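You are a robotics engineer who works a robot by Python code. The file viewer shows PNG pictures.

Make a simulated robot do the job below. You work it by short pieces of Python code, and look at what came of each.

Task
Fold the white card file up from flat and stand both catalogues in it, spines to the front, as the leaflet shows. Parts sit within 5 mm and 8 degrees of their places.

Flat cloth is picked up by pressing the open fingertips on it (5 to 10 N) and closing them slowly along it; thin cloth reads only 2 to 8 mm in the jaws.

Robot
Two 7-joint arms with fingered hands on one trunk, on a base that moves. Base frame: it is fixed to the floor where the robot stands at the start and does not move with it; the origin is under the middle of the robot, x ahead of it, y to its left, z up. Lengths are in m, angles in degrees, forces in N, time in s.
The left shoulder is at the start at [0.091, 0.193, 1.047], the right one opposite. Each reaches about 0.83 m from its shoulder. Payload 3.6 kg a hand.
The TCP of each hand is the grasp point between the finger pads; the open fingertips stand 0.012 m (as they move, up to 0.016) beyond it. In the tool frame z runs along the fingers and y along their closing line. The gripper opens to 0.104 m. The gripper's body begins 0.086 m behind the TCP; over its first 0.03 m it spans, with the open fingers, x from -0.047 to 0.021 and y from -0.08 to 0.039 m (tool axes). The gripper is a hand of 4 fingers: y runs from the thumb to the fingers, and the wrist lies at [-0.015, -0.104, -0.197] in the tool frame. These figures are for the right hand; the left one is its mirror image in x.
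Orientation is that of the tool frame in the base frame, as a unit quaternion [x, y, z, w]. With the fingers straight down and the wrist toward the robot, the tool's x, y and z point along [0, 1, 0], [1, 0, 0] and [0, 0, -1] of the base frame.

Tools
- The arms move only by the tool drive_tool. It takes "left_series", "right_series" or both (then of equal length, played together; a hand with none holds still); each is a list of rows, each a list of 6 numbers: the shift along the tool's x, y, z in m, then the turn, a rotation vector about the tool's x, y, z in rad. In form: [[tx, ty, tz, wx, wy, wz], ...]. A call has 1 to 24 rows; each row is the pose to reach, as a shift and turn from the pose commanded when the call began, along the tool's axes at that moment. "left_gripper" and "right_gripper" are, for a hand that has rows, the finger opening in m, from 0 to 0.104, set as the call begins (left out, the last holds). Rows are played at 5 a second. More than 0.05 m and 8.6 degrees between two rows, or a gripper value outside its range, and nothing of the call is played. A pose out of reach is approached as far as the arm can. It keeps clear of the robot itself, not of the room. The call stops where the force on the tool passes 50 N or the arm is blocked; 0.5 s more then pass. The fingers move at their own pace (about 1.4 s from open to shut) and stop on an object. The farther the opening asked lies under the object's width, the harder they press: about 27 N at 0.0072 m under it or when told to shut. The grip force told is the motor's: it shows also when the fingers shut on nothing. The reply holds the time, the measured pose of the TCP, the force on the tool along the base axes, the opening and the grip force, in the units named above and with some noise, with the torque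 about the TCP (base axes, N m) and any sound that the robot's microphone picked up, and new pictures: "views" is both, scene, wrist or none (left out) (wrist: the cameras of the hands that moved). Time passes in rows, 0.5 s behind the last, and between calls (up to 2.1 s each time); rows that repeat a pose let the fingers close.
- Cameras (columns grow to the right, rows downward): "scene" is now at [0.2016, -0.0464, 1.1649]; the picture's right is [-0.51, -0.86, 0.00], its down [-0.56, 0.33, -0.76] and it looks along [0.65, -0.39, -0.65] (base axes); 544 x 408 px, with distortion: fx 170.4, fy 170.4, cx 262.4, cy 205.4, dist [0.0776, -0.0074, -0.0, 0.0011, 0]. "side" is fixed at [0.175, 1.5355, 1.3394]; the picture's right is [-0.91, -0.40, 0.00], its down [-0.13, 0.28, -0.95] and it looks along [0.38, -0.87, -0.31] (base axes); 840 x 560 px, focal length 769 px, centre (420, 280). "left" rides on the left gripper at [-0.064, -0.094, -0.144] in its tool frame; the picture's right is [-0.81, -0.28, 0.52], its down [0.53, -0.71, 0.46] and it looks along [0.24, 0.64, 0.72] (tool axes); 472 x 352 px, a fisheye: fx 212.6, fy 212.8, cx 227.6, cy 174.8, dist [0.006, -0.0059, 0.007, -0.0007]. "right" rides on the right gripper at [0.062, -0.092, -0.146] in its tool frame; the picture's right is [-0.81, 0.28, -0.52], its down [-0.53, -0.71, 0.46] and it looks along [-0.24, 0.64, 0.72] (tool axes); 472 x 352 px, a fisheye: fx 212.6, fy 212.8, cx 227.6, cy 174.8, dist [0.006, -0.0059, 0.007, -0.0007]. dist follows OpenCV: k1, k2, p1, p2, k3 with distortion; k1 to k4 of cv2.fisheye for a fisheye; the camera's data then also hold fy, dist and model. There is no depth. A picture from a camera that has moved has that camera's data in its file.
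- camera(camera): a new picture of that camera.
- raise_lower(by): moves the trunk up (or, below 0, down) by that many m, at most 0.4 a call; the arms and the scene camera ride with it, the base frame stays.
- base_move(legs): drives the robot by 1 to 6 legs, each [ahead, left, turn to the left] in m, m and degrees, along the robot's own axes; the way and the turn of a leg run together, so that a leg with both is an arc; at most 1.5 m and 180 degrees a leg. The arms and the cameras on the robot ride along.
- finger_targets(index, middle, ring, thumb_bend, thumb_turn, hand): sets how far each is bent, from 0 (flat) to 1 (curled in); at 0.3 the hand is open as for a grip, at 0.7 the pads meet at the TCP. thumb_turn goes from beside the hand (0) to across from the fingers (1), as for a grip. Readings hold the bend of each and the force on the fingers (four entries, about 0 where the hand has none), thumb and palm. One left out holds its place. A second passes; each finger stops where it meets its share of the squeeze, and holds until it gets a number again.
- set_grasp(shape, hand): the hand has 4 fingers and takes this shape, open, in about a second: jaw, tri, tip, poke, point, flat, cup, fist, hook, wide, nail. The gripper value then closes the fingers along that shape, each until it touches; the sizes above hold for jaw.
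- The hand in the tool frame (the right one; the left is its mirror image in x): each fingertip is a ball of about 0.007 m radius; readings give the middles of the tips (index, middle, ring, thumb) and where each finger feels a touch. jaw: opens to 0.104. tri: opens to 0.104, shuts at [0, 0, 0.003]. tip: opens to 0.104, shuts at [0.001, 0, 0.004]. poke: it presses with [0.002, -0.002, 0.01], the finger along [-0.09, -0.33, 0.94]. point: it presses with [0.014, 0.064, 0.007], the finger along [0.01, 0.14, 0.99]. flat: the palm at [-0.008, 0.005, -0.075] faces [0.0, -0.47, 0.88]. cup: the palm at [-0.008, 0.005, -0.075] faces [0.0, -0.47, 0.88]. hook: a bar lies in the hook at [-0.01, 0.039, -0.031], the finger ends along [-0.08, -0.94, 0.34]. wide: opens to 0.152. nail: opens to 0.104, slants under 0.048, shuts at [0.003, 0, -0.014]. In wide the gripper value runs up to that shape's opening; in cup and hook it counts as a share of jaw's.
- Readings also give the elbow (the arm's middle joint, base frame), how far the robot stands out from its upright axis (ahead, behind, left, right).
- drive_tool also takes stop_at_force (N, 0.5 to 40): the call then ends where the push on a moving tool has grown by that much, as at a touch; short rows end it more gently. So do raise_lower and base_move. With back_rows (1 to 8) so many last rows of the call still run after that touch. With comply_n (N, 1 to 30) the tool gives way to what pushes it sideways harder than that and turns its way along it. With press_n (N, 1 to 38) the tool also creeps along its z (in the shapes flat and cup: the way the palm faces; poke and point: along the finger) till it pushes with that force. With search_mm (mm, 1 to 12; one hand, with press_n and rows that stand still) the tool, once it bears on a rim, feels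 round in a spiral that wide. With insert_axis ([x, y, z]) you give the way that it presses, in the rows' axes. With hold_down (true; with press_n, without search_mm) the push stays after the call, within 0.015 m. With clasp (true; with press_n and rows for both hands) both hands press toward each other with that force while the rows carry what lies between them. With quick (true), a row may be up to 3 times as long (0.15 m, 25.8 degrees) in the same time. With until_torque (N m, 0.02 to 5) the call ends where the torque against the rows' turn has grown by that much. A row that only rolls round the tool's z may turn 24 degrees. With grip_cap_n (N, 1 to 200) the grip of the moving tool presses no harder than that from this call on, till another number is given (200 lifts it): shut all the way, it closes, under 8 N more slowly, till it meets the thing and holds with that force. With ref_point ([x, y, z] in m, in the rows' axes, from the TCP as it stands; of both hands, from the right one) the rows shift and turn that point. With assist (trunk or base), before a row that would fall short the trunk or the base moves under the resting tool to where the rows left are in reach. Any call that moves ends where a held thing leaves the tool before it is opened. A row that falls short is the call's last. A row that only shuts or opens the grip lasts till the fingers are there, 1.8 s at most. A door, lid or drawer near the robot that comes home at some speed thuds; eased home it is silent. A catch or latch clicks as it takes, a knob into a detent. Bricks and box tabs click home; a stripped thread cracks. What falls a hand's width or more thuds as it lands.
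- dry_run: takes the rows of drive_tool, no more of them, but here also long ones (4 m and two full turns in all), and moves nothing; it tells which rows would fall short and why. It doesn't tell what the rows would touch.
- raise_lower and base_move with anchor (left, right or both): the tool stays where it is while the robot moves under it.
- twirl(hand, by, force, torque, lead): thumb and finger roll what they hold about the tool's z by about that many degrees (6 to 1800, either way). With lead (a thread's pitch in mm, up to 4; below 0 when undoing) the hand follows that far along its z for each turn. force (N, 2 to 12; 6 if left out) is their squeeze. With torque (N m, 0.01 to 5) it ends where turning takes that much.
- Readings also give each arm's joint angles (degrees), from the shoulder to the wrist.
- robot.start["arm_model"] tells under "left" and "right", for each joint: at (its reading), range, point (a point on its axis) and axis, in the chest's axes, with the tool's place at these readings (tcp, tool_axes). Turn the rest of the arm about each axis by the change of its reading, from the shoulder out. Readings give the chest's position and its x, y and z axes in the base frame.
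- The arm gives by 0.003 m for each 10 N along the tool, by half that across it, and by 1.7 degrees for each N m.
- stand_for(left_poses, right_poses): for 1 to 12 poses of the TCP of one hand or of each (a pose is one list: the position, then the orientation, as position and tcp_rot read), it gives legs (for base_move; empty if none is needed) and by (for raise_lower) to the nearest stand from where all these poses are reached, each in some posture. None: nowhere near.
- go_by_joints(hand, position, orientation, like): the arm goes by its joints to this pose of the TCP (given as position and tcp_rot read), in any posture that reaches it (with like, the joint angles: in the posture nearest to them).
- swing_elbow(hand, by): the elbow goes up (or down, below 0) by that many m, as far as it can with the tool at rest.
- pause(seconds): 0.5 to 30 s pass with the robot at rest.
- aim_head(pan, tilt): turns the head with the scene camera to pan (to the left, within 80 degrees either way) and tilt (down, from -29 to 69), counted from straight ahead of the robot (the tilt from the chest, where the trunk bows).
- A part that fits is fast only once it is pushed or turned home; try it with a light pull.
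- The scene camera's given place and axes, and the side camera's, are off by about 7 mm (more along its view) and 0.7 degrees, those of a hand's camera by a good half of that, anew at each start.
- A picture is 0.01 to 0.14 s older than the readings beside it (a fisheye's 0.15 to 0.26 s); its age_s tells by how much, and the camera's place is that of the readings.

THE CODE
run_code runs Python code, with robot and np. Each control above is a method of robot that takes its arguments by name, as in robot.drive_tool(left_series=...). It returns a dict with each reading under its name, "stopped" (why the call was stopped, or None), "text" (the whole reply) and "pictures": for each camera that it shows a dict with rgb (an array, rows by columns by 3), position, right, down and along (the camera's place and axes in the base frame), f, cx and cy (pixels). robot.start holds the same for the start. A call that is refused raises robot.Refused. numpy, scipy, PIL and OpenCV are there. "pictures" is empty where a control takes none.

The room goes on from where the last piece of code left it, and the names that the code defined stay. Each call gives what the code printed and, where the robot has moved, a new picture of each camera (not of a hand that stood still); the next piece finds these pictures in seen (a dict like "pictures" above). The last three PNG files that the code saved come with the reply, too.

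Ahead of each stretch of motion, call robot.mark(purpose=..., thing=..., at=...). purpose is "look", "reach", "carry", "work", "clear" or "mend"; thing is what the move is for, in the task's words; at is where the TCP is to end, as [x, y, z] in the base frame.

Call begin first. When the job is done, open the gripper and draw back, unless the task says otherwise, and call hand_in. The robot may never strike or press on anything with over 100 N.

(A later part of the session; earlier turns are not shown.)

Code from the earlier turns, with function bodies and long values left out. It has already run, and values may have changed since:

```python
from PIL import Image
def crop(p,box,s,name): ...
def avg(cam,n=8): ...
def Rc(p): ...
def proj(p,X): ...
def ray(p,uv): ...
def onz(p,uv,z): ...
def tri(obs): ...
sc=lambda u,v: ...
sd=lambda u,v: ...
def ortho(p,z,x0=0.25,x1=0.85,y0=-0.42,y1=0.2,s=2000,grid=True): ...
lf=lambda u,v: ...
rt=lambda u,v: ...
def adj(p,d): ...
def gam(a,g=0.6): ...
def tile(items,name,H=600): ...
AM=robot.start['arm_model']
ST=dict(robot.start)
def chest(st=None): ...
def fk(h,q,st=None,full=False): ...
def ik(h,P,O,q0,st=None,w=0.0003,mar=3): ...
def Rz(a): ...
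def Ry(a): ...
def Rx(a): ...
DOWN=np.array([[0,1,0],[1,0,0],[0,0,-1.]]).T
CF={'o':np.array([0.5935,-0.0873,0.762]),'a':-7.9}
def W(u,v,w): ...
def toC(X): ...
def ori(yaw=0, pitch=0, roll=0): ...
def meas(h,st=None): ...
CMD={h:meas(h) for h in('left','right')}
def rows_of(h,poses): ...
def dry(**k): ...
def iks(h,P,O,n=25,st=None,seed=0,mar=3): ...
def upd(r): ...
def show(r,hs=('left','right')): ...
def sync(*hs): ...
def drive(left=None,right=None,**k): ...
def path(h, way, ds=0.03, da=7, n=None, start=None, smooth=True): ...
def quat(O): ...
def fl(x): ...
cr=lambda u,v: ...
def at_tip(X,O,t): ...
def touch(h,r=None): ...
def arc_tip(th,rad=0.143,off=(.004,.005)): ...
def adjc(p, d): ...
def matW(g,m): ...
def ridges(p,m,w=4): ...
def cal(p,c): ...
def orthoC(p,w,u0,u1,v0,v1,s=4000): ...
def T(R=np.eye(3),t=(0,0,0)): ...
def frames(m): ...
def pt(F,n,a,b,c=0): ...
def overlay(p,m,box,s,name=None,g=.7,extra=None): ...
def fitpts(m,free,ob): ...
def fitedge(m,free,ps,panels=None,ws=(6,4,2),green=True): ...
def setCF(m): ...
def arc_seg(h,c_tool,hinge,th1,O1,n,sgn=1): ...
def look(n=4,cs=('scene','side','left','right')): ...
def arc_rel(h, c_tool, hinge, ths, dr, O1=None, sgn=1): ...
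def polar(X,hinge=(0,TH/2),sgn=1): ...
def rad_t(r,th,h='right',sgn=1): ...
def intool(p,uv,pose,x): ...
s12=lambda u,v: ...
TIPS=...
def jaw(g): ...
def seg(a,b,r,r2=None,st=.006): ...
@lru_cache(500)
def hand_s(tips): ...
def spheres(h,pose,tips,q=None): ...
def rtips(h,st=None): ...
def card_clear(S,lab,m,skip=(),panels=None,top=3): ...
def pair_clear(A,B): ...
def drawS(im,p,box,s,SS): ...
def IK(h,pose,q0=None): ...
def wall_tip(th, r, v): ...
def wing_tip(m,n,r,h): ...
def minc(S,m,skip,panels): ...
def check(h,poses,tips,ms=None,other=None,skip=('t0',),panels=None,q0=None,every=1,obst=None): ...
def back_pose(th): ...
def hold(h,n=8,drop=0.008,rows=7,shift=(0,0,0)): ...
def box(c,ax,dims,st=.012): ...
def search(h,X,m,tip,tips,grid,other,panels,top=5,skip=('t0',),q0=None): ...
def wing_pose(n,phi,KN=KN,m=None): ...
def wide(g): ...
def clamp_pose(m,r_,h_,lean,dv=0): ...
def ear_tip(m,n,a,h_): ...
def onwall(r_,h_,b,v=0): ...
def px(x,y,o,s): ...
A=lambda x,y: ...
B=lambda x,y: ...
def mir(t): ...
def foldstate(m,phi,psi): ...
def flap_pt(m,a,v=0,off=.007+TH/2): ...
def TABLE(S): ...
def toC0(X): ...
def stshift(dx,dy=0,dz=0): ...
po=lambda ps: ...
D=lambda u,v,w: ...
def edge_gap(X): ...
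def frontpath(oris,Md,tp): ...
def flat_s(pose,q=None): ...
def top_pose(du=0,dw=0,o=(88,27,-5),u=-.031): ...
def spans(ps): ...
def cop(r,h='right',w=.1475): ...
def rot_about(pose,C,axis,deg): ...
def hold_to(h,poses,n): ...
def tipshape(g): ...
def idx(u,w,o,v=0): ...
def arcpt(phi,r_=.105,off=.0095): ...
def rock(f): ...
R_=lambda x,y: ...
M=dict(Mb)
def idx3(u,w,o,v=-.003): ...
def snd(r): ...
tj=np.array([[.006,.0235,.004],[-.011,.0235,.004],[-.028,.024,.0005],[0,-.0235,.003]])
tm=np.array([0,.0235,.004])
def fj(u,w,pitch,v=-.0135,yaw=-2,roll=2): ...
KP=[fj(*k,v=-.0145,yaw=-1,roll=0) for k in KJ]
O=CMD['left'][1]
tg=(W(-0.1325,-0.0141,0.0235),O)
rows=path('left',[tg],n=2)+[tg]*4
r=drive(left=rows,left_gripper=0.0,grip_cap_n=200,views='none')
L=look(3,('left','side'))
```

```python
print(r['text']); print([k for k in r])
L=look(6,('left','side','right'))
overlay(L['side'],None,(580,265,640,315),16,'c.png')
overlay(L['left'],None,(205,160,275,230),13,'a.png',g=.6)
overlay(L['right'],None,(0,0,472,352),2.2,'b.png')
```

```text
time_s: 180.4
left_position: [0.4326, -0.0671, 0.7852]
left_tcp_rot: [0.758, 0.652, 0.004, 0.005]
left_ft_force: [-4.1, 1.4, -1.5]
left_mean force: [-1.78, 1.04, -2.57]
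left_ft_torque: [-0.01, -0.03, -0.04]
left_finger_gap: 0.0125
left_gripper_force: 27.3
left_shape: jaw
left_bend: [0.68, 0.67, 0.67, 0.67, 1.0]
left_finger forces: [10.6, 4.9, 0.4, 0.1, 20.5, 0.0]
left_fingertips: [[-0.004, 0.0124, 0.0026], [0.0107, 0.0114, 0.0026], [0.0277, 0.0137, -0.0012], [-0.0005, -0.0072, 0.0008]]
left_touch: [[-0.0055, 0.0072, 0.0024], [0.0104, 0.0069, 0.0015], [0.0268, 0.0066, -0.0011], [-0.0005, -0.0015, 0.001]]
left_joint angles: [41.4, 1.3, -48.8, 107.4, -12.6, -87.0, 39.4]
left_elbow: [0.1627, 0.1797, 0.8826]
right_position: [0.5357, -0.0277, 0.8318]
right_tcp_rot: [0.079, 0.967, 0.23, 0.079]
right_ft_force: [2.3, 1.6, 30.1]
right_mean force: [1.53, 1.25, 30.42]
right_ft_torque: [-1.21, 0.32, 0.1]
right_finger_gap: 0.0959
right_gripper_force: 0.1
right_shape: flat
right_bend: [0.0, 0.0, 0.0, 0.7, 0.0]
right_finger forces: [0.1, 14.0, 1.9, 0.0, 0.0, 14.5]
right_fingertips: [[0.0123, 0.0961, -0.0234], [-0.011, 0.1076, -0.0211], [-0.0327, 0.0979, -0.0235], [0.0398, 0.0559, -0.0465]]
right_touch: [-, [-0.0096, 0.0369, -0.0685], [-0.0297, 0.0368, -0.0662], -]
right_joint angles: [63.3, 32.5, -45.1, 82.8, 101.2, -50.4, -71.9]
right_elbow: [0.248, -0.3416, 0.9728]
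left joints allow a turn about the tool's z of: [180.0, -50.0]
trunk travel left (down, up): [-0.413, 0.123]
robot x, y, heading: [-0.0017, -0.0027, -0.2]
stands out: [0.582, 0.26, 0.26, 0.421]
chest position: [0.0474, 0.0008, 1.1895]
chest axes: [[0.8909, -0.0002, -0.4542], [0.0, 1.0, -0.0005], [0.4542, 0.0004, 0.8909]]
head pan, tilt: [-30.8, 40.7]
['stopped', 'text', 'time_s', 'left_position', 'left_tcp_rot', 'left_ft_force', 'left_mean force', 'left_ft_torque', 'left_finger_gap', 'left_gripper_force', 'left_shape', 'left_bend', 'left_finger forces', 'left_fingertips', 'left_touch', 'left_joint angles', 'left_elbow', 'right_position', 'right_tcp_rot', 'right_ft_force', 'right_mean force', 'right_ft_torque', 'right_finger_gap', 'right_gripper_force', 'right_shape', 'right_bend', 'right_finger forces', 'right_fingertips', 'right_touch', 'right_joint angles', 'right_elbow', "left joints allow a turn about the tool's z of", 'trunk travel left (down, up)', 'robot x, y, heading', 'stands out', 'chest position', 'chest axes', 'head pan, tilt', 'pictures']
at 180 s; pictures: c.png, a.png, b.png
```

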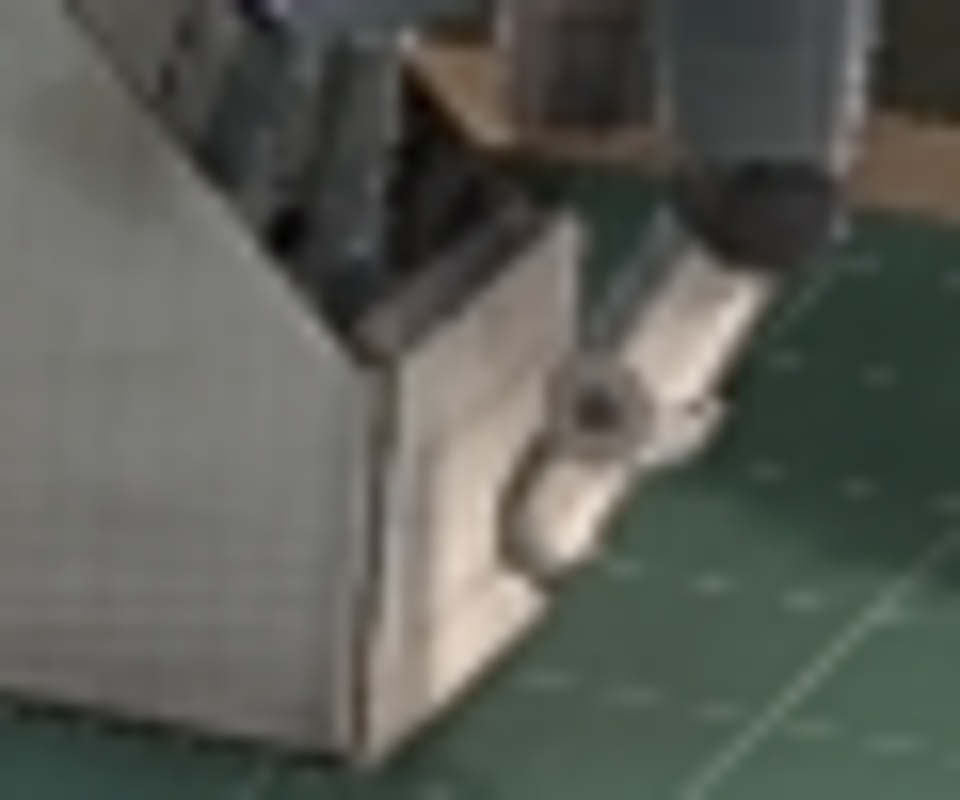

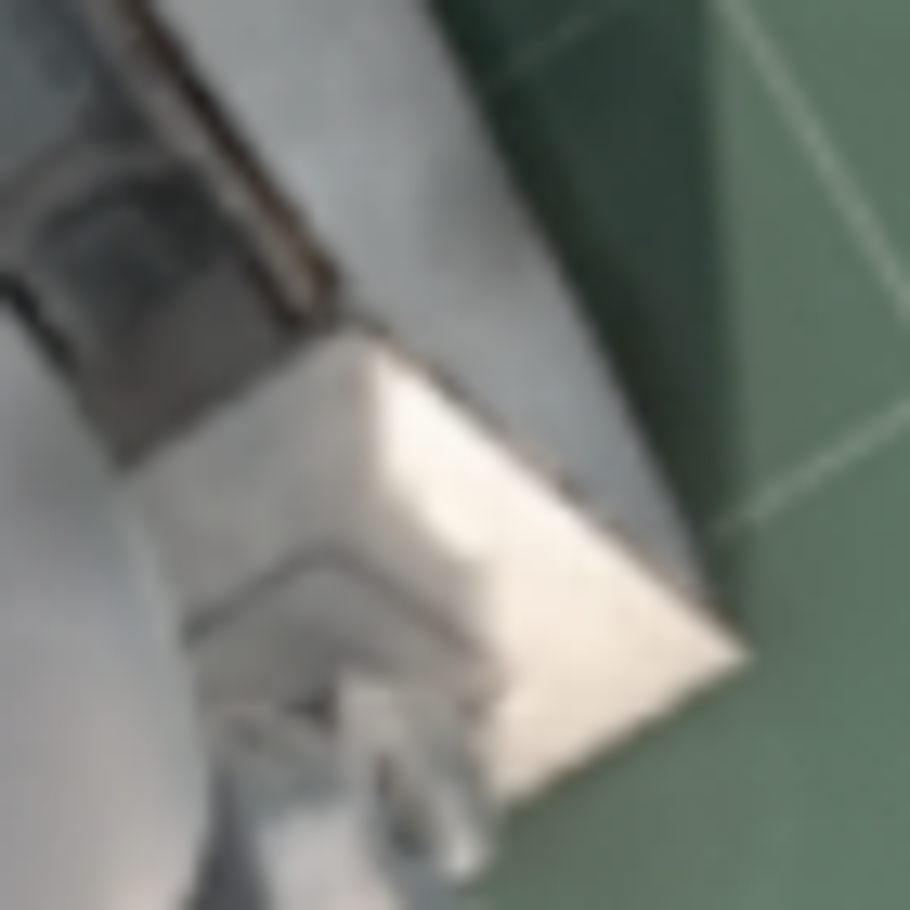

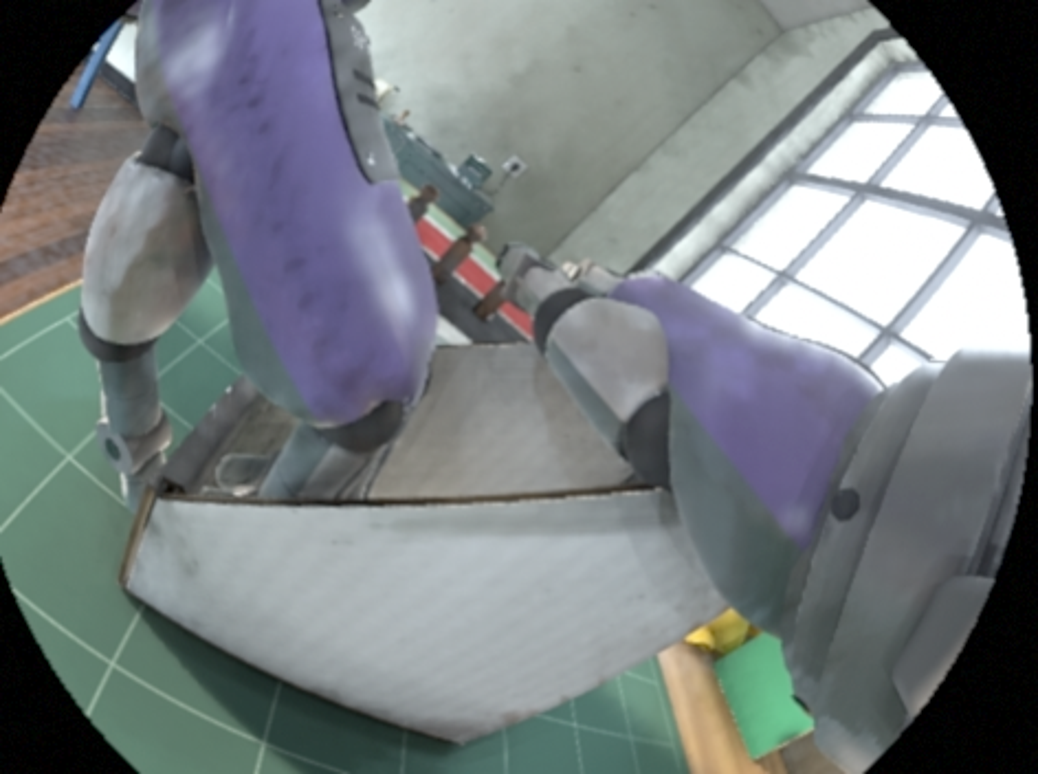

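```python
O=CMD['left'][1]
tg=(W(-0.1338,-0.0146,0.0145),O)
robot.mark(purpose='work',thing='tab of the card file',at=fl(tg[0]))
rows=path('left',[tg],n=5)+[tg]*1
r=drive(left=rows,grip_cap_n=12,stop_at_force=20,views='none'); show(r); print(snd(r)); print(touch('left'))
L=look(5,('left','side','right'))
overlay(L['side'],None,(580,265,640,315),16,'c.png')
overlay(L['right'],None,(30,140,170,290),6.5,'b.png')
```

```text
t 182.1 stopped: None {'heard': 'click'}
left tcp(card) [-0.135  -0.0166  0.0181] cmd-meas [ 0.0012  0.002  -0.0036] ang 0.4 F(card) [-1.9  2.4  7.9] gap 0.014 grip 11.9 ff [3.7, 2.1, 1.1, 0.0, 9.7, 0.1]
   tips(card) [[-0.1228, -0.0234, 0.0154], [-0.123, -0.0058, 0.0163], [-0.1224, 0.0102, 0.0175], [-0.1422, -0.0162, 0.0173]] q [41.0, 1.4, -48.9, 106.9, -13.0, -85.9, 39.8]
right tcp(card) [-0.0387  0.0361  0.066 ] cmd-meas [-0.0029  0.0018 -0.0118] ang 2.0 F(card) [ 1.7  0.1 29.2] gap 0.0959 grip 0.1 ff [0.0, 5.1, 1.0, 0.0, 0.0, 23.7]
   tips(card) [[-0.0536, 0.1122, 0.1285], [-0.0317, 0.1208, 0.1375], [-0.0091, 0.1104, 0.1368], [-0.084, 0.0677, 0.1277]] q [63.5, 32.6, -45.3, 82.9, 100.8, -50.5, -71.5]
['heard: click']
[[-0.128, -0.0228, 0.015], [-0.1286, -0.0055, 0.0161], [-0.1284, 0.0102, 0.0178], [-0.1378, -0.0162, 0.0168]]
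at 182 s; pictures: scene, left, side, c.png, b.png
```

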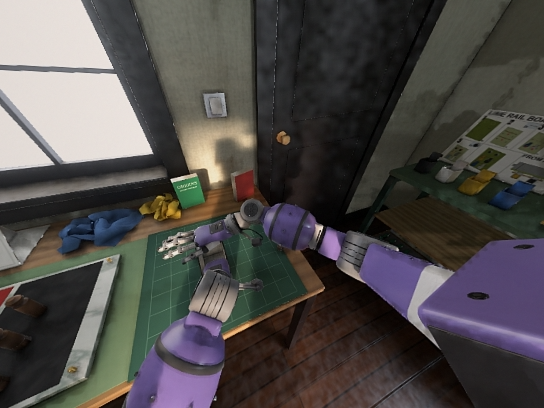

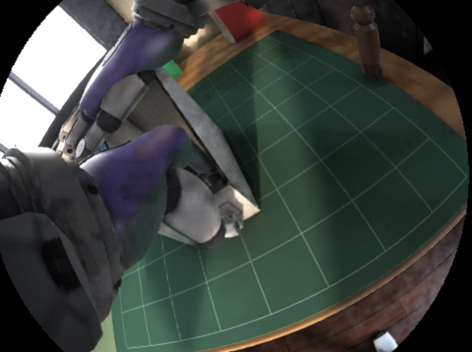

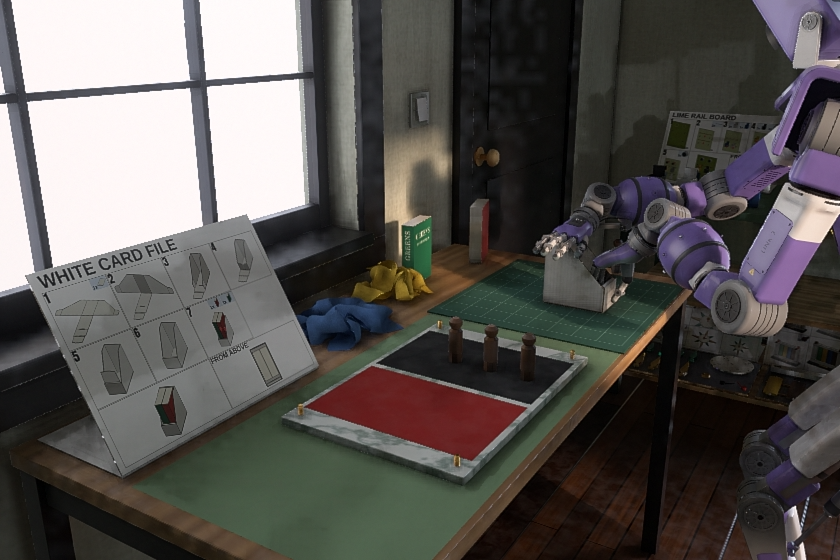

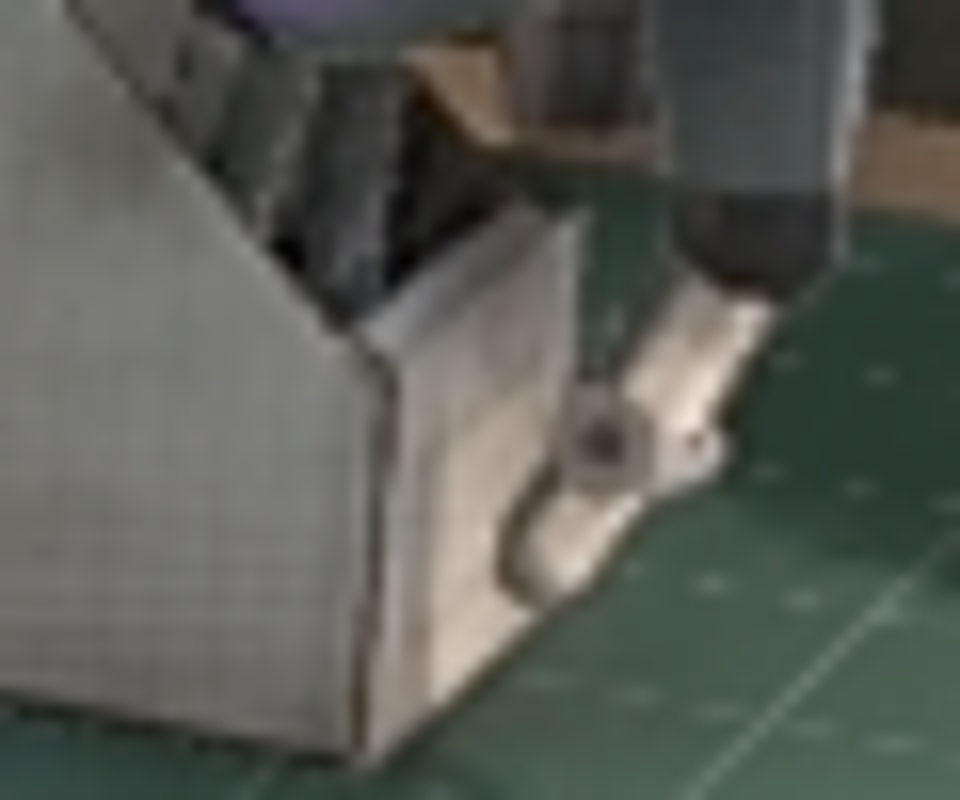

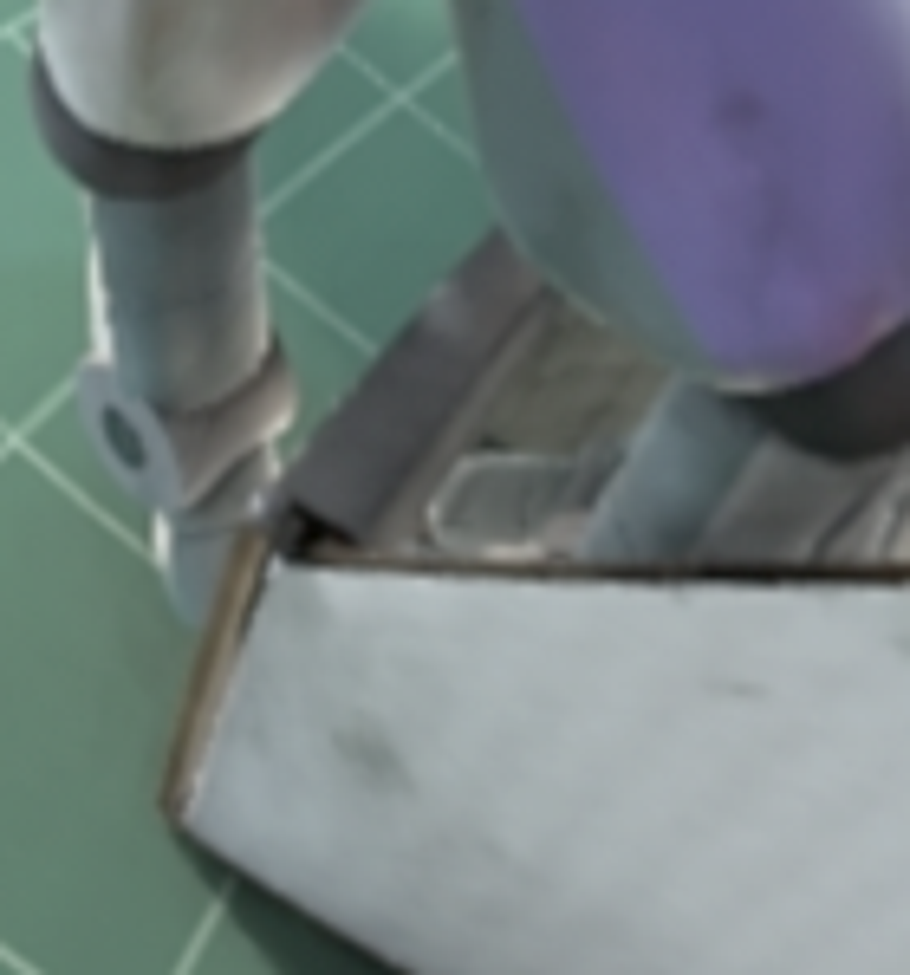

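```python
print(TIPS)
Image.fromarray(gam(L['side']['rgb'],.55)).crop((560,0,840,560)).resize((560,1120),Image.BICUBIC).save('a.png')
print(robot.start['text'][:1500])
```

```text
{'open': [[0.006, 0.059, 0.003], [-0.011, 0.059, 0.004], [-0.028, 0.06, 0], [0, -0.059, 0.002]], 'shut': [[0.006, 0.007, 0.004], [-0.011, 0.007, 0.004], [-0.027, 0.008, 0], [0, -0.008, 0.003]], 'poke': [[0.003, 0.001, 0.003], [-0.009, -0.0036, -0.047], [-0.025, -0.007, -0.055], [0.006, -0.003, -0.041]], 'nailA': [[0.002, 0.0217, -0.014], [-0.009, -0.004, -0.047], [-0.025, -0.007, -0.055], [0.065, -0.0155, -0.041]]}
time_s: 0.0
left_position: [0.5583, 0.0767, 1.0177]
left_tcp_rot: [0.707, 0.707, -0.001, 0.0]
left_ft_force: [0.6, -0.3, 0.2]
left_ft_torque: [-0.04, -0.01, -0.01]
left_finger_gap: 0.1034
left_gripper_force: 0.1
left_shape: jaw
left_bend: [0.3, 0.3, 0.3, 0.3, 0.97]
left_finger forces: [0.1, 0.0, 0.1, 0.0, 0.0, 0.1]
left_fingertips: [[-0.0057, 0.0586, 0.003], [0.0114, 0.0587, 0.0043], [0.028, 0.0598, 0.0007], [-0.0004, -0.0583, 0.0019]]
left_joint angles: [118.0, 24.6, -47.3, 105.0, 53.0, -115.2, 56.4]
left_elbow: [0.3852, 0.3015, 1.028]
right_position: [0.4336, -0.357, 1.0769]
right_tcp_rot: [0.707, 0.707, 0.0, 0.0]
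right_ft_force: [-0.1, -0.5, -0.1]
right_ft_torque: [-0.01, 0.02, 0.0]
right_finger_gap: 0.1035
right_gripper_force: 0.1
right_shape: jaw
right_bend: [0.3, 0.3, 0.3, 0.3, 0.97]
right_finger forces: [0.0, 0.1, 0.1, 0.1, 0.0, 0.0]
right_fingertips: [[0.0056, 0.0578, 0.0036], [-0.0109, 0.0587, 0.0039], [-0.0286, 0.0591, 0.0001], [0.0003, -0.0588, 0.0016]]
right_joint angles: [43.8, 103.7, 28.1, 114.6, 100.4, -83.9, 30.6]
right_elbow: [0.1041, -0.4941, 1.137]
trunk travel left (down, up): [-0.275, 0.261]
robot x, y, heading: [-0.0017, -0.0027, -0.2]
stands out: [0.634, 0.288, 0.376, 0.564]
chest position: [0.0753, 0.0003, 1.0583]
chest axes: [[0.8142, 0.0, -0.5806], [0.0, 1.0, 0.0], [0.5806, 0.0, 0.8142]]
head pan, tilt: [-30.8, 40.7]
at 182 s; pictures: a.png
```

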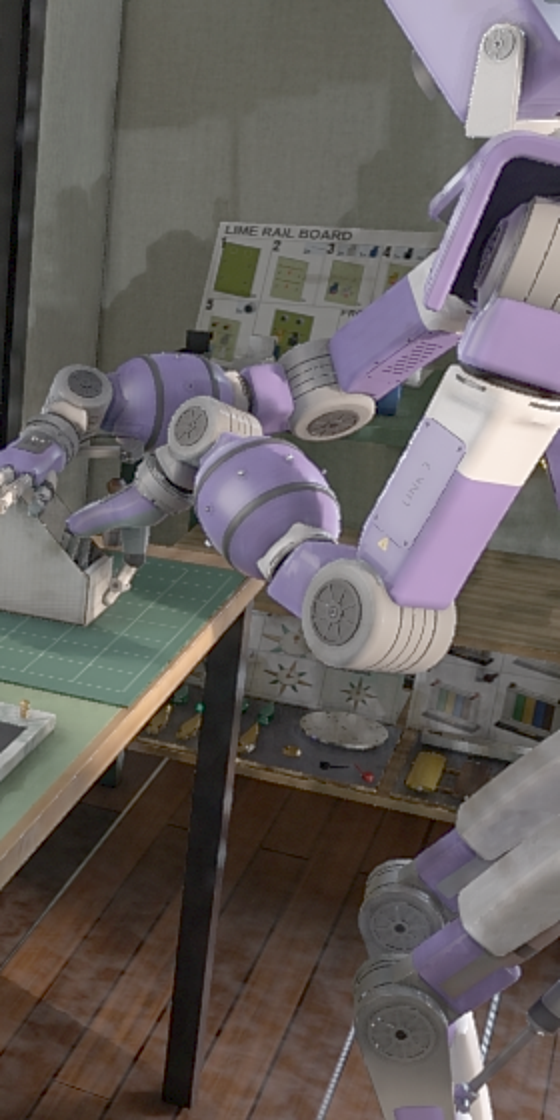

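```python
ps=L['side']
print('leg foot',onz(ps,np.array([[642,551.],[655,553]]),0.0))
print('table corner',onz(ps,np.array([[690,291.]]),0.761))
for h in('left','right'): print(h,AM[h]['range'],fk(h,np.array(ST[h+'_joint angles']),full=True)[2].round(3).tolist())
def stb(dx,dy,dh=0,dz=0,st=None):
    st=st or ST; x,y,hd=st['robot x, y, heading']; c=np.array(st['chest position']); R=Rz(dh); b=np.array([x,y,0])
    return {'chest position':(b+R@(c-b)+[dx,dy,dz]).tolist(),'chest axes':(np.array(st['chest axes'])@R.T).tolist()}
def oriW(yaw=0,pitch=0,roll=0): return Rz(yaw)@Ry(-pitch)@Rx(roll)@DOWN
S=look(6,('scene',))['scene']
overlay(S,None,(160,160,280,220),9,'a.png')
overlay(ps,None,(390,190,510,290),9,'b.png')
```

```text
leg foot [[ 0.3344 -0.2945  0.    ]
 [ 0.3012 -0.3     0.    ]]
table corner [[ 0.2846 -0.2478  0.761 ]]
left [[-66.0, 170.0], [-23.0, 147.0], [-147.0, 147.0], [2.0, 144.0], [-164.0, 164.0], [-115.0, 115.0], [-172.0, 172.0]] [[0.066, 0.124, 1.18], [0.066, 0.192, 1.18], [0.089, 0.195, 1.089], [0.16, 0.178, 0.881], [0.223, 0.105, 0.894], [0.329, -0.037, 0.975], [0.363, -0.043, 0.932]]
right [[-66.0, 170.0], [-23.0, 147.0], [-147.0, 147.0], [2.0, 144.0], [-164.0, 164.0], [-115.0, 115.0], [-172.0, 172.0]] [[0.066, -0.125, 1.18], [0.066, -0.193, 1.18], [0.113, -0.243, 1.116], [0.246, -0.344, 0.972], [0.335, -0.313, 0.954], [0.502, -0.209, 0.959], [0.514, -0.161, 0.935]]
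at 182 s; pictures: a.png, b.png
```

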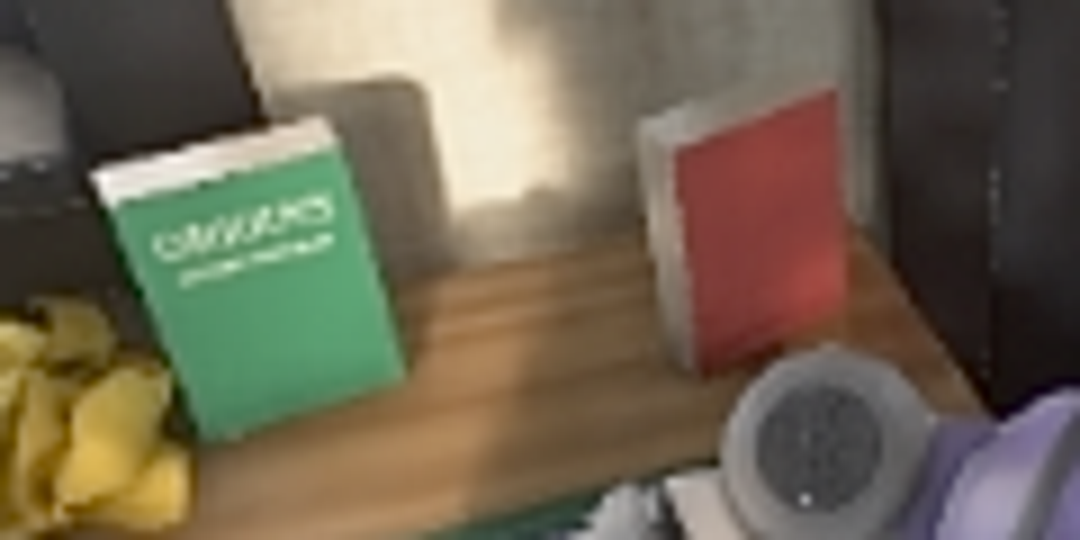

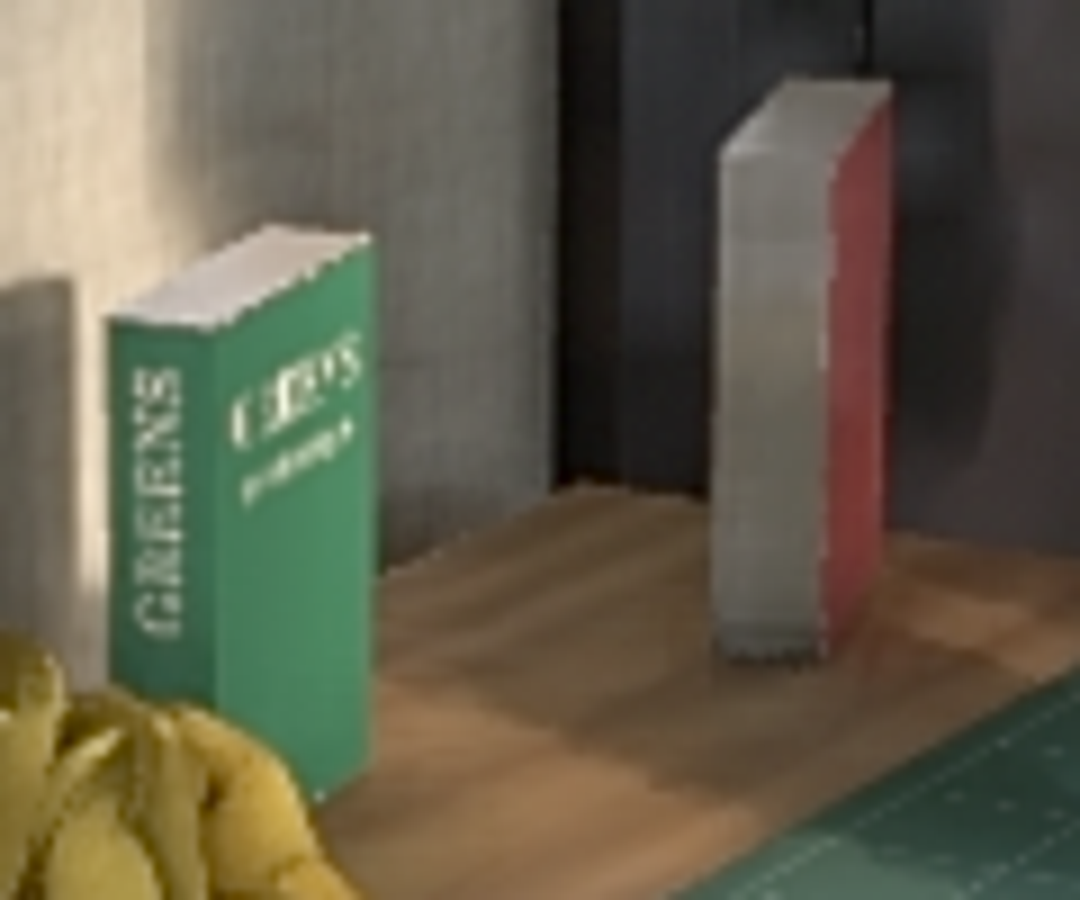

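```python
def ony(p,uv,y):
    d=ray(p,np.array(uv,float)); return p['position']+d*((y-p['position'][1])/d[:,1])[:,None]
print('thigh/knee',ony(ps,[[838,366],[790,415],[748,440],[740,512]],0.1).round(3), ony(ps,[[744,450]],-0.1).round(3))
ya=CF['a']
TK={'G':('right',[(np.array([.898,-.070,.902]),oriW(-1)),(np.array([.88,-.070,.95]),oriW(-1)),(W(-.072,.017,.143),oriW(ya+90)),(W(-.072,.017,.30),oriW(ya+90))]),
    'RL':('left',[(np.array([.827,-.325,.902]),oriW(8)),(np.array([.82,-.32,.95]),oriW(8)),(W(-.072,-.017,.143),oriW(ya-90)),(W(-.072,-.017,.30),oriW(ya-90))]),
    'RR':('right',[(np.array([.827,-.325,.902]),oriW(8)),(np.array([.82,-.32,.95]),oriW(8)),(W(-.072,-.017,.143),oriW(ya-90)),(W(-.072,-.017,.30),oriW(ya-90))])}
import time
Q0={'right':[np.array([80,30,-45,60,60,-80,30.]),np.array([50,70,0,110,100,-84,-40.]),np.array([110,60,-45,110,60,-90,100.])]}; Q0['left']=Q0['right']
def feas(h,pose,st):
    best=None
    for q0 in Q0[h]:
        q,e,a,pts=ik(h,pose[0],pose[1],q0,st,mar=4)
        if e<.002 and a<1: return q
    return None
t0=time.time()
for k,(h,ps_) in TK.items():
    print(k)
    for dh in ((0,15,-15) if k=='G' else (-20,-40,-60)):
        for dx in (.1,.15,.2,.25):
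            print('  dh',dh,'dx',dx,[''.join('1' if feas(h,p_,stb(dx,dy,dh)) is not None else '.' for p_ in ps_) for dy in (0,.08)])
    print(time.time()-t0)
```

```text
thigh/knee [[0.004 0.1   0.769]
 [0.066 0.1   0.659]
 [0.13  0.1   0.592]
 [0.125 0.1   0.433]] [[ 0.128 -0.1    0.462]]
G
  dh 0 dx 0.1 ['..11', '..11']
  dh 0 dx 0.15 ['1111', '1111']
  dh 0 dx 0.2 ['11..', '11..']
  dh 0 dx 0.25 ['11..', '11..']
  dh 15 dx 0.1 ['1111', '1111']
  dh 15 dx 0.15 ['11..', '1111']
  dh 15 dx 0.2 ['11..', '11..']
  dh 15 dx 0.25 ['11..', '11..']
  dh -15 dx 0.1 ['..11', '..11']
  dh -15 dx 0.15 ['..11', '..11']
  dh -15 dx 0.2 ['1111', '1111']
  dh -15 dx 0.25 ['11..', '11..']
29.231011629104614
RL
  dh -20 dx 0.1 ['..11', '..11']
  dh -20 dx 0.15 ['..11', '..11']
  dh -20 dx 0.2 ['....', '..11']
  dh -20 dx 0.25 ['11..', '..11']
  dh -40 dx 0.1 ['..11', '..11']
  dh -40 dx 0.15 ['11..', '..11']
  dh -40 dx 0.2 ['11..', '....']
  dh -40 dx 0.25 ['11..', '11..']
  dh -60 dx 0.1 ['11..', '.1..']
  dh -60 dx 0.15 ['11..', '11..']
  dh -60 dx 0.2 ['11..', '11..']
  dh -60 dx 0.25 ['11..', '11..']
63.66807198524475
RR
  dh -20 dx 0.1 ['...1', '...1']
  dh -20 dx 0.15 ['11.1', '...1']
  dh -20 dx 0.2 ['11..', '11..']
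  dh -20 dx 0.25 ['11..', '11..']
  dh -40 dx 0.1 ['....', '..11']
  dh -40 dx 0.15 ['....', '..11']
  dh -40 dx 0.2 ['....', '...1']
  dh -40 dx 0.25 ['11..', '11.1']
  dh -60 dx 0.1 ['....', '....']
  dh -60 dx 0.15 ['....', '....']
  dh -60 dx 0.2 ['....', '....']
  dh -60 dx 0.25 ['....', '....']
91.62657475471497
at 182 s; pictures: none, as the robot has not moved
```

```python
t0=time.time()
h,ps_=TK['RL']
def sh_of(h,st): return fk(h,np.zeros(7),st,True)[2][1]
for dz in (0,.07):
  for dh in (-20,-30,-40,-50,-60,-70):
    out=[]
    for dx in np.arange(0,.26,.03):
        for dy in (-.16,-.12,-.08,-.04,0):
            if np.hypot(dx-.30,dy+.30)<.30: continue
            st=stb(dx,dy,dh,dz); s=sh_of(h,st); wr=[p[0]+p[1]@[.015,-.104,-.197] for p in ps_]; d=[np.linalg.norm(w-s) for w in wr]
            if d[0]>.62 or d[2]<.25: continue
            if feas(h,ps_[0],st) is None: continue
            f=[feas(h,p_,st) is not None for p_ in ps_[2:]]
            out.append((round(dx,2),dy,np.round(d,2).tolist()[::2],''.join('1' if x else '.' for x in f)))
    print(dz,dh,out)
print(time.time()-t0)
```

```text
0 -20 []
0 -30 []
0 -40 [(np.float64(0.03), -0.16, [0.59, 0.34], '11'), (np.float64(0.03), -0.12, [0.61, 0.33], '11'), (np.float64(0.06), -0.12, [0.58, 0.3], '11'), (np.float64(0.06), -0.08, [0.6, 0.3], '11'), (np.float64(0.09), -0.08, [0.58, 0.27], '11'), (np.float64(0.09), -0.04, [0.6, 0.27], '11')]
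0 -50 [(np.float64(0.0), -0.16, [0.59, 0.36], '11'), (np.float64(0.0), -0.12, [0.6, 0.35], '11'), (np.float64(0.03), -0.16, [0.56, 0.33], '11'), (np.float64(0.03), -0.12, [0.58, 0.32], '11'), (np.float64(0.03), -0.08, [0.6, 0.31], '11'), (np.float64(0.06), -0.12, [0.55, 0.29], '11'), (np.float64(0.06), -0.08, [0.57, 0.28], '11'), (np.float64(0.06), -0.04, [0.6, 0.28], '11'), (np.float64(0.09), -0.08, [0.55, 0.26], '.1'), (np.float64(0.09), -0.04, [0.57, 0.25], '..'), (np.float64(0.09), 0, [0.6, 0.26], '11')]
0 -60 [(np.float64(0.0), -0.16, [0.56, 0.36], '11'), (np.float64(0.0), -0.12, [0.58, 0.35], '11'), (np.float64(0.0), -0.08, [0.6, 0.34], '11'), (np.float64(0.03), -0.16, [0.54, 0.34], '11'), (np.float64(0.03), -0.12, [0.55, 0.32], '11'), (np.float64(0.03), -0.08, [0.57, 0.31], '11'), (np.float64(0.03), -0.04, [0.59, 0.3], '11'), (np.float64(0.06), -0.12, [0.53, 0.29], '11'), (np.float64(0.06), -0.08, [0.55, 0.28], '11'), (np.float64(0.06), -0.04, [0.57, 0.27], '11'), (np.float64(0.06), 0, [0.59, 0.27], '11'), (np.float64(0.09), -0.08, [0.52, 0.25], '..')]
0 -70 [(np.float64(0.0), -0.16, [0.55, 0.38], '.1'), (np.float64(0.0), -0.12, [0.56, 0.36], '11'), (np.float64(0.0), -0.08, [0.58, 0.34], '11'), (np.float64(0.0), -0.04, [0.6, 0.33], '11'), (np.float64(0.03), -0.16, [0.52, 0.35], '.1'), (np.float64(0.03), -0.12, [0.53, 0.33], '.1'), (np.float64(0.03), -0.08, [0.55, 0.32], '11'), (np.float64(0.03), -0.04, [0.57, 0.3], '11'), (np.float64(0.03), 0, [0.59, 0.3], '11'), (np.float64(0.06), -0.12, [0.51, 0.31], '11'), (np.float64(0.06), -0.08, [0.52, 0.29], '11'), (np.float64(0.06), -0.04, [0.54, 0.28], '11'), (np.float64(0.06), 0, [0.57, 0.27], '11'), (np.float64(0.09), -0.08, [0.5, 0.26], '11')]
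0.07 -20 []
0.07 -30 []
0.07 -40 [(np.float64(0.03), -0.16, [0.6, 0.36], '11'), (np.float64(0.06), -0.12, [0.59, 0.33], '11'), (np.float64(0.09), -0.08, [0.59, 0.3], '11'), (np.float64(0.12), -0.04, [0.6, 0.27], '1.'), (np.float64(0.15), 0, [0.6, 0.26], '1.')]
0.07 -50 [(np.float64(0.0), -0.16, [0.6, 0.38], '11'), (np.float64(0.03), -0.16, [0.57, 0.35], '11'), (np.float64(0.03), -0.12, [0.59, 0.34], '11'), (np.float64(0.06), -0.12, [0.57, 0.32], '11'), (np.float64(0.06), -0.08, [0.59, 0.31], '11'), (np.float64(0.09), -0.08, [0.56, 0.28], '1.'), (np.float64(0.09), -0.04, [0.59, 0.28], '1.'), (np.float64(0.12), -0.04, [0.56, 0.26], '1.'), (np.float64(0.12), 0, [0.59, 0.26], '1.')]
0.07 -60 [(np.float64(0.0), -0.16, [0.58, 0.38], '11'), (np.float64(0.0), -0.12, [0.59, 0.37], '11'), (np.float64(0.03), -0.16, [0.55, 0.36], '11'), (np.float64(0.03), -0.12, [0.57, 0.34], '11'), (np.float64(0.03), -0.08, [0.59, 0.33], '11'), (np.float64(0.03), -0.04, [0.61, 0.33], '11'), (np.float64(0.06), -0.12, [0.54, 0.32], '11'), (np.float64(0.06), -0.08, [0.56, 0.31], '11'), (np.float64(0.06), -0.04, [0.58, 0.3], '11'), (np.float64(0.06), 0, [0.6, 0.3], '11'), (np.float64(0.09), -0.08, [0.54, 0.28], '1.'), (np.float64(0.09), -0.04, [0.56, 0.28], '1.'), (np.float64(0.09), 0, [0.58, 0.27], '1.'), (np.float64(0.12), -0.04, [0.53, 0.25], '..')]
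0.07 -70 [(np.float64(0.0), -0.16, [0.56, 0.4], '11'), (np.float64(0.0), -0.12, [0.58, 0.38], '11'), (np.float64(0.0), -0.08, [0.59, 0.37], '11'), (np.float64(0.03), -0.16, [0.54, 0.37], '11'), (np.float64(0.03), -0.12, [0.55, 0.35], '11'), (np.float64(0.03), -0.08, [0.57, 0.34], '11'), (np.float64(0.03), -0.04, [0.58, 0.33], '11'), (np.float64(0.03), 0, [0.6, 0.32], '11'), (np.float64(0.06), -0.12, [0.52, 0.33], '11'), (np.float64(0.06), -0.08, [0.54, 0.31], '11'), (np.float64(0.06), -0.04, [0.56, 0.3], '11'), (np.float64(0.06), 0, [0.58, 0.3], '11'), (np.float64(0.09), -0.08, [0.51, 0.29], '1.'), (np.float64(0.09), -0.04, [0.54, 0.28], '1.'), (np.float64(0.09), 0, [0.56, 0.27], '1.'), (np.float64(0.12), -0.04, [0.51, 0.25], '..')]
77.96779322624207
at 182 s; pictures: none, as the robot has not moved
```

```python
O=CMD['left'][1]
tg=(W(-0.1350,-0.0163,0.0203),O)
robot.mark(purpose='work',thing='light pull on the tab of the card file',at=fl(tg[0]))
r=drive(left=path('left',[tg],n=2)+[tg],views='none'); show(r,('left',)); print(snd(r))
Lp=look(4,('side','right'))
overlay(Lp['side'],None,(580,265,640,315),16,'c.png')
if not snd(r):
    a=(W(-0.1325,-0.0150,0.024),O); b=(W(-0.1325,-0.0145,0.045),O); c=(W(-0.145,-0.0145,0.085),O)
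    robot.mark(purpose='clear',thing='front wall of the card file',at=fl(c[0]))
    rows=[CMD['left'],a]+path('left',[b,c],ds=.016,start=a)
    r=drive(left=rows,left_gripper=0.034,grip_cap_n=200,views='none'); show(r); print(snd(r))
    L=look(5,('left','side','right'))
    overlay(L['side'],None,(520,220,700,340),6,'a.png')
    overlay(L['right'],None,(30,120,230,320),5,'b.png')
```

```text
t 183.2 stopped: None {}
left tcp(card) [-0.1349 -0.016   0.0192] cmd-meas [-0.0001 -0.0003  0.0011] ang 0.4 F(card) [ 2.6  1.2 -0.7] gap 0.0109 grip 12.0 ff [4.6, 3.3, 1.1, 0.0, 6.6, 0.0]
   tips(card) [[-0.122, -0.0217, 0.0146], [-0.1213, -0.0046, 0.0159], [-0.1207, 0.0109, 0.0192], [-0.1423, -0.015, 0.0169]] q [41.0, 1.3, -48.9, 107.3, -13.1, -86.5, 39.6]
[]
t 185.9 stopped: None {}
left tcp(card) [-0.1459 -0.0145  0.0844] cmd-meas [ 0.0009 -0.      0.0006] ang 0.4 F(card) [0.  0.6 0.1] gap 0.0359 grip 0.0 ff [0.0, 0.1, 0.0, 0.0, 0.0, 0.0]
   tips(card) [[-0.1219, -0.0207, 0.0805], [-0.1222, -0.0044, 0.0823], [-0.1207, 0.0115, 0.0842], [-0.1701, -0.0132, 0.0812]] q [44.5, -1.1, -48.1, 116.3, -12.0, -99.2, 36.5]
right tcp(card) [-0.0375  0.0362  0.0673] cmd-meas [-0.0041  0.0016 -0.0131] ang 1.7 F(card) [ 0.5  2.1 30.2] gap 0.0959 grip 0.0 ff [0.0, 11.4, 1.1, 0.0, 0.0, 18.3]
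   tips(card) [[-0.0525, 0.1119, 0.1304], [-0.029, 0.1218, 0.1343], [-0.0074, 0.1098, 0.1386], [-0.083, 0.0675, 0.1292]] q [63.3, 32.6, -45.1, 83.1, 101.0, -50.3, -71.8]
[]
at 186 s; pictures: scene, left, side, c.png, a.png, b.png
```

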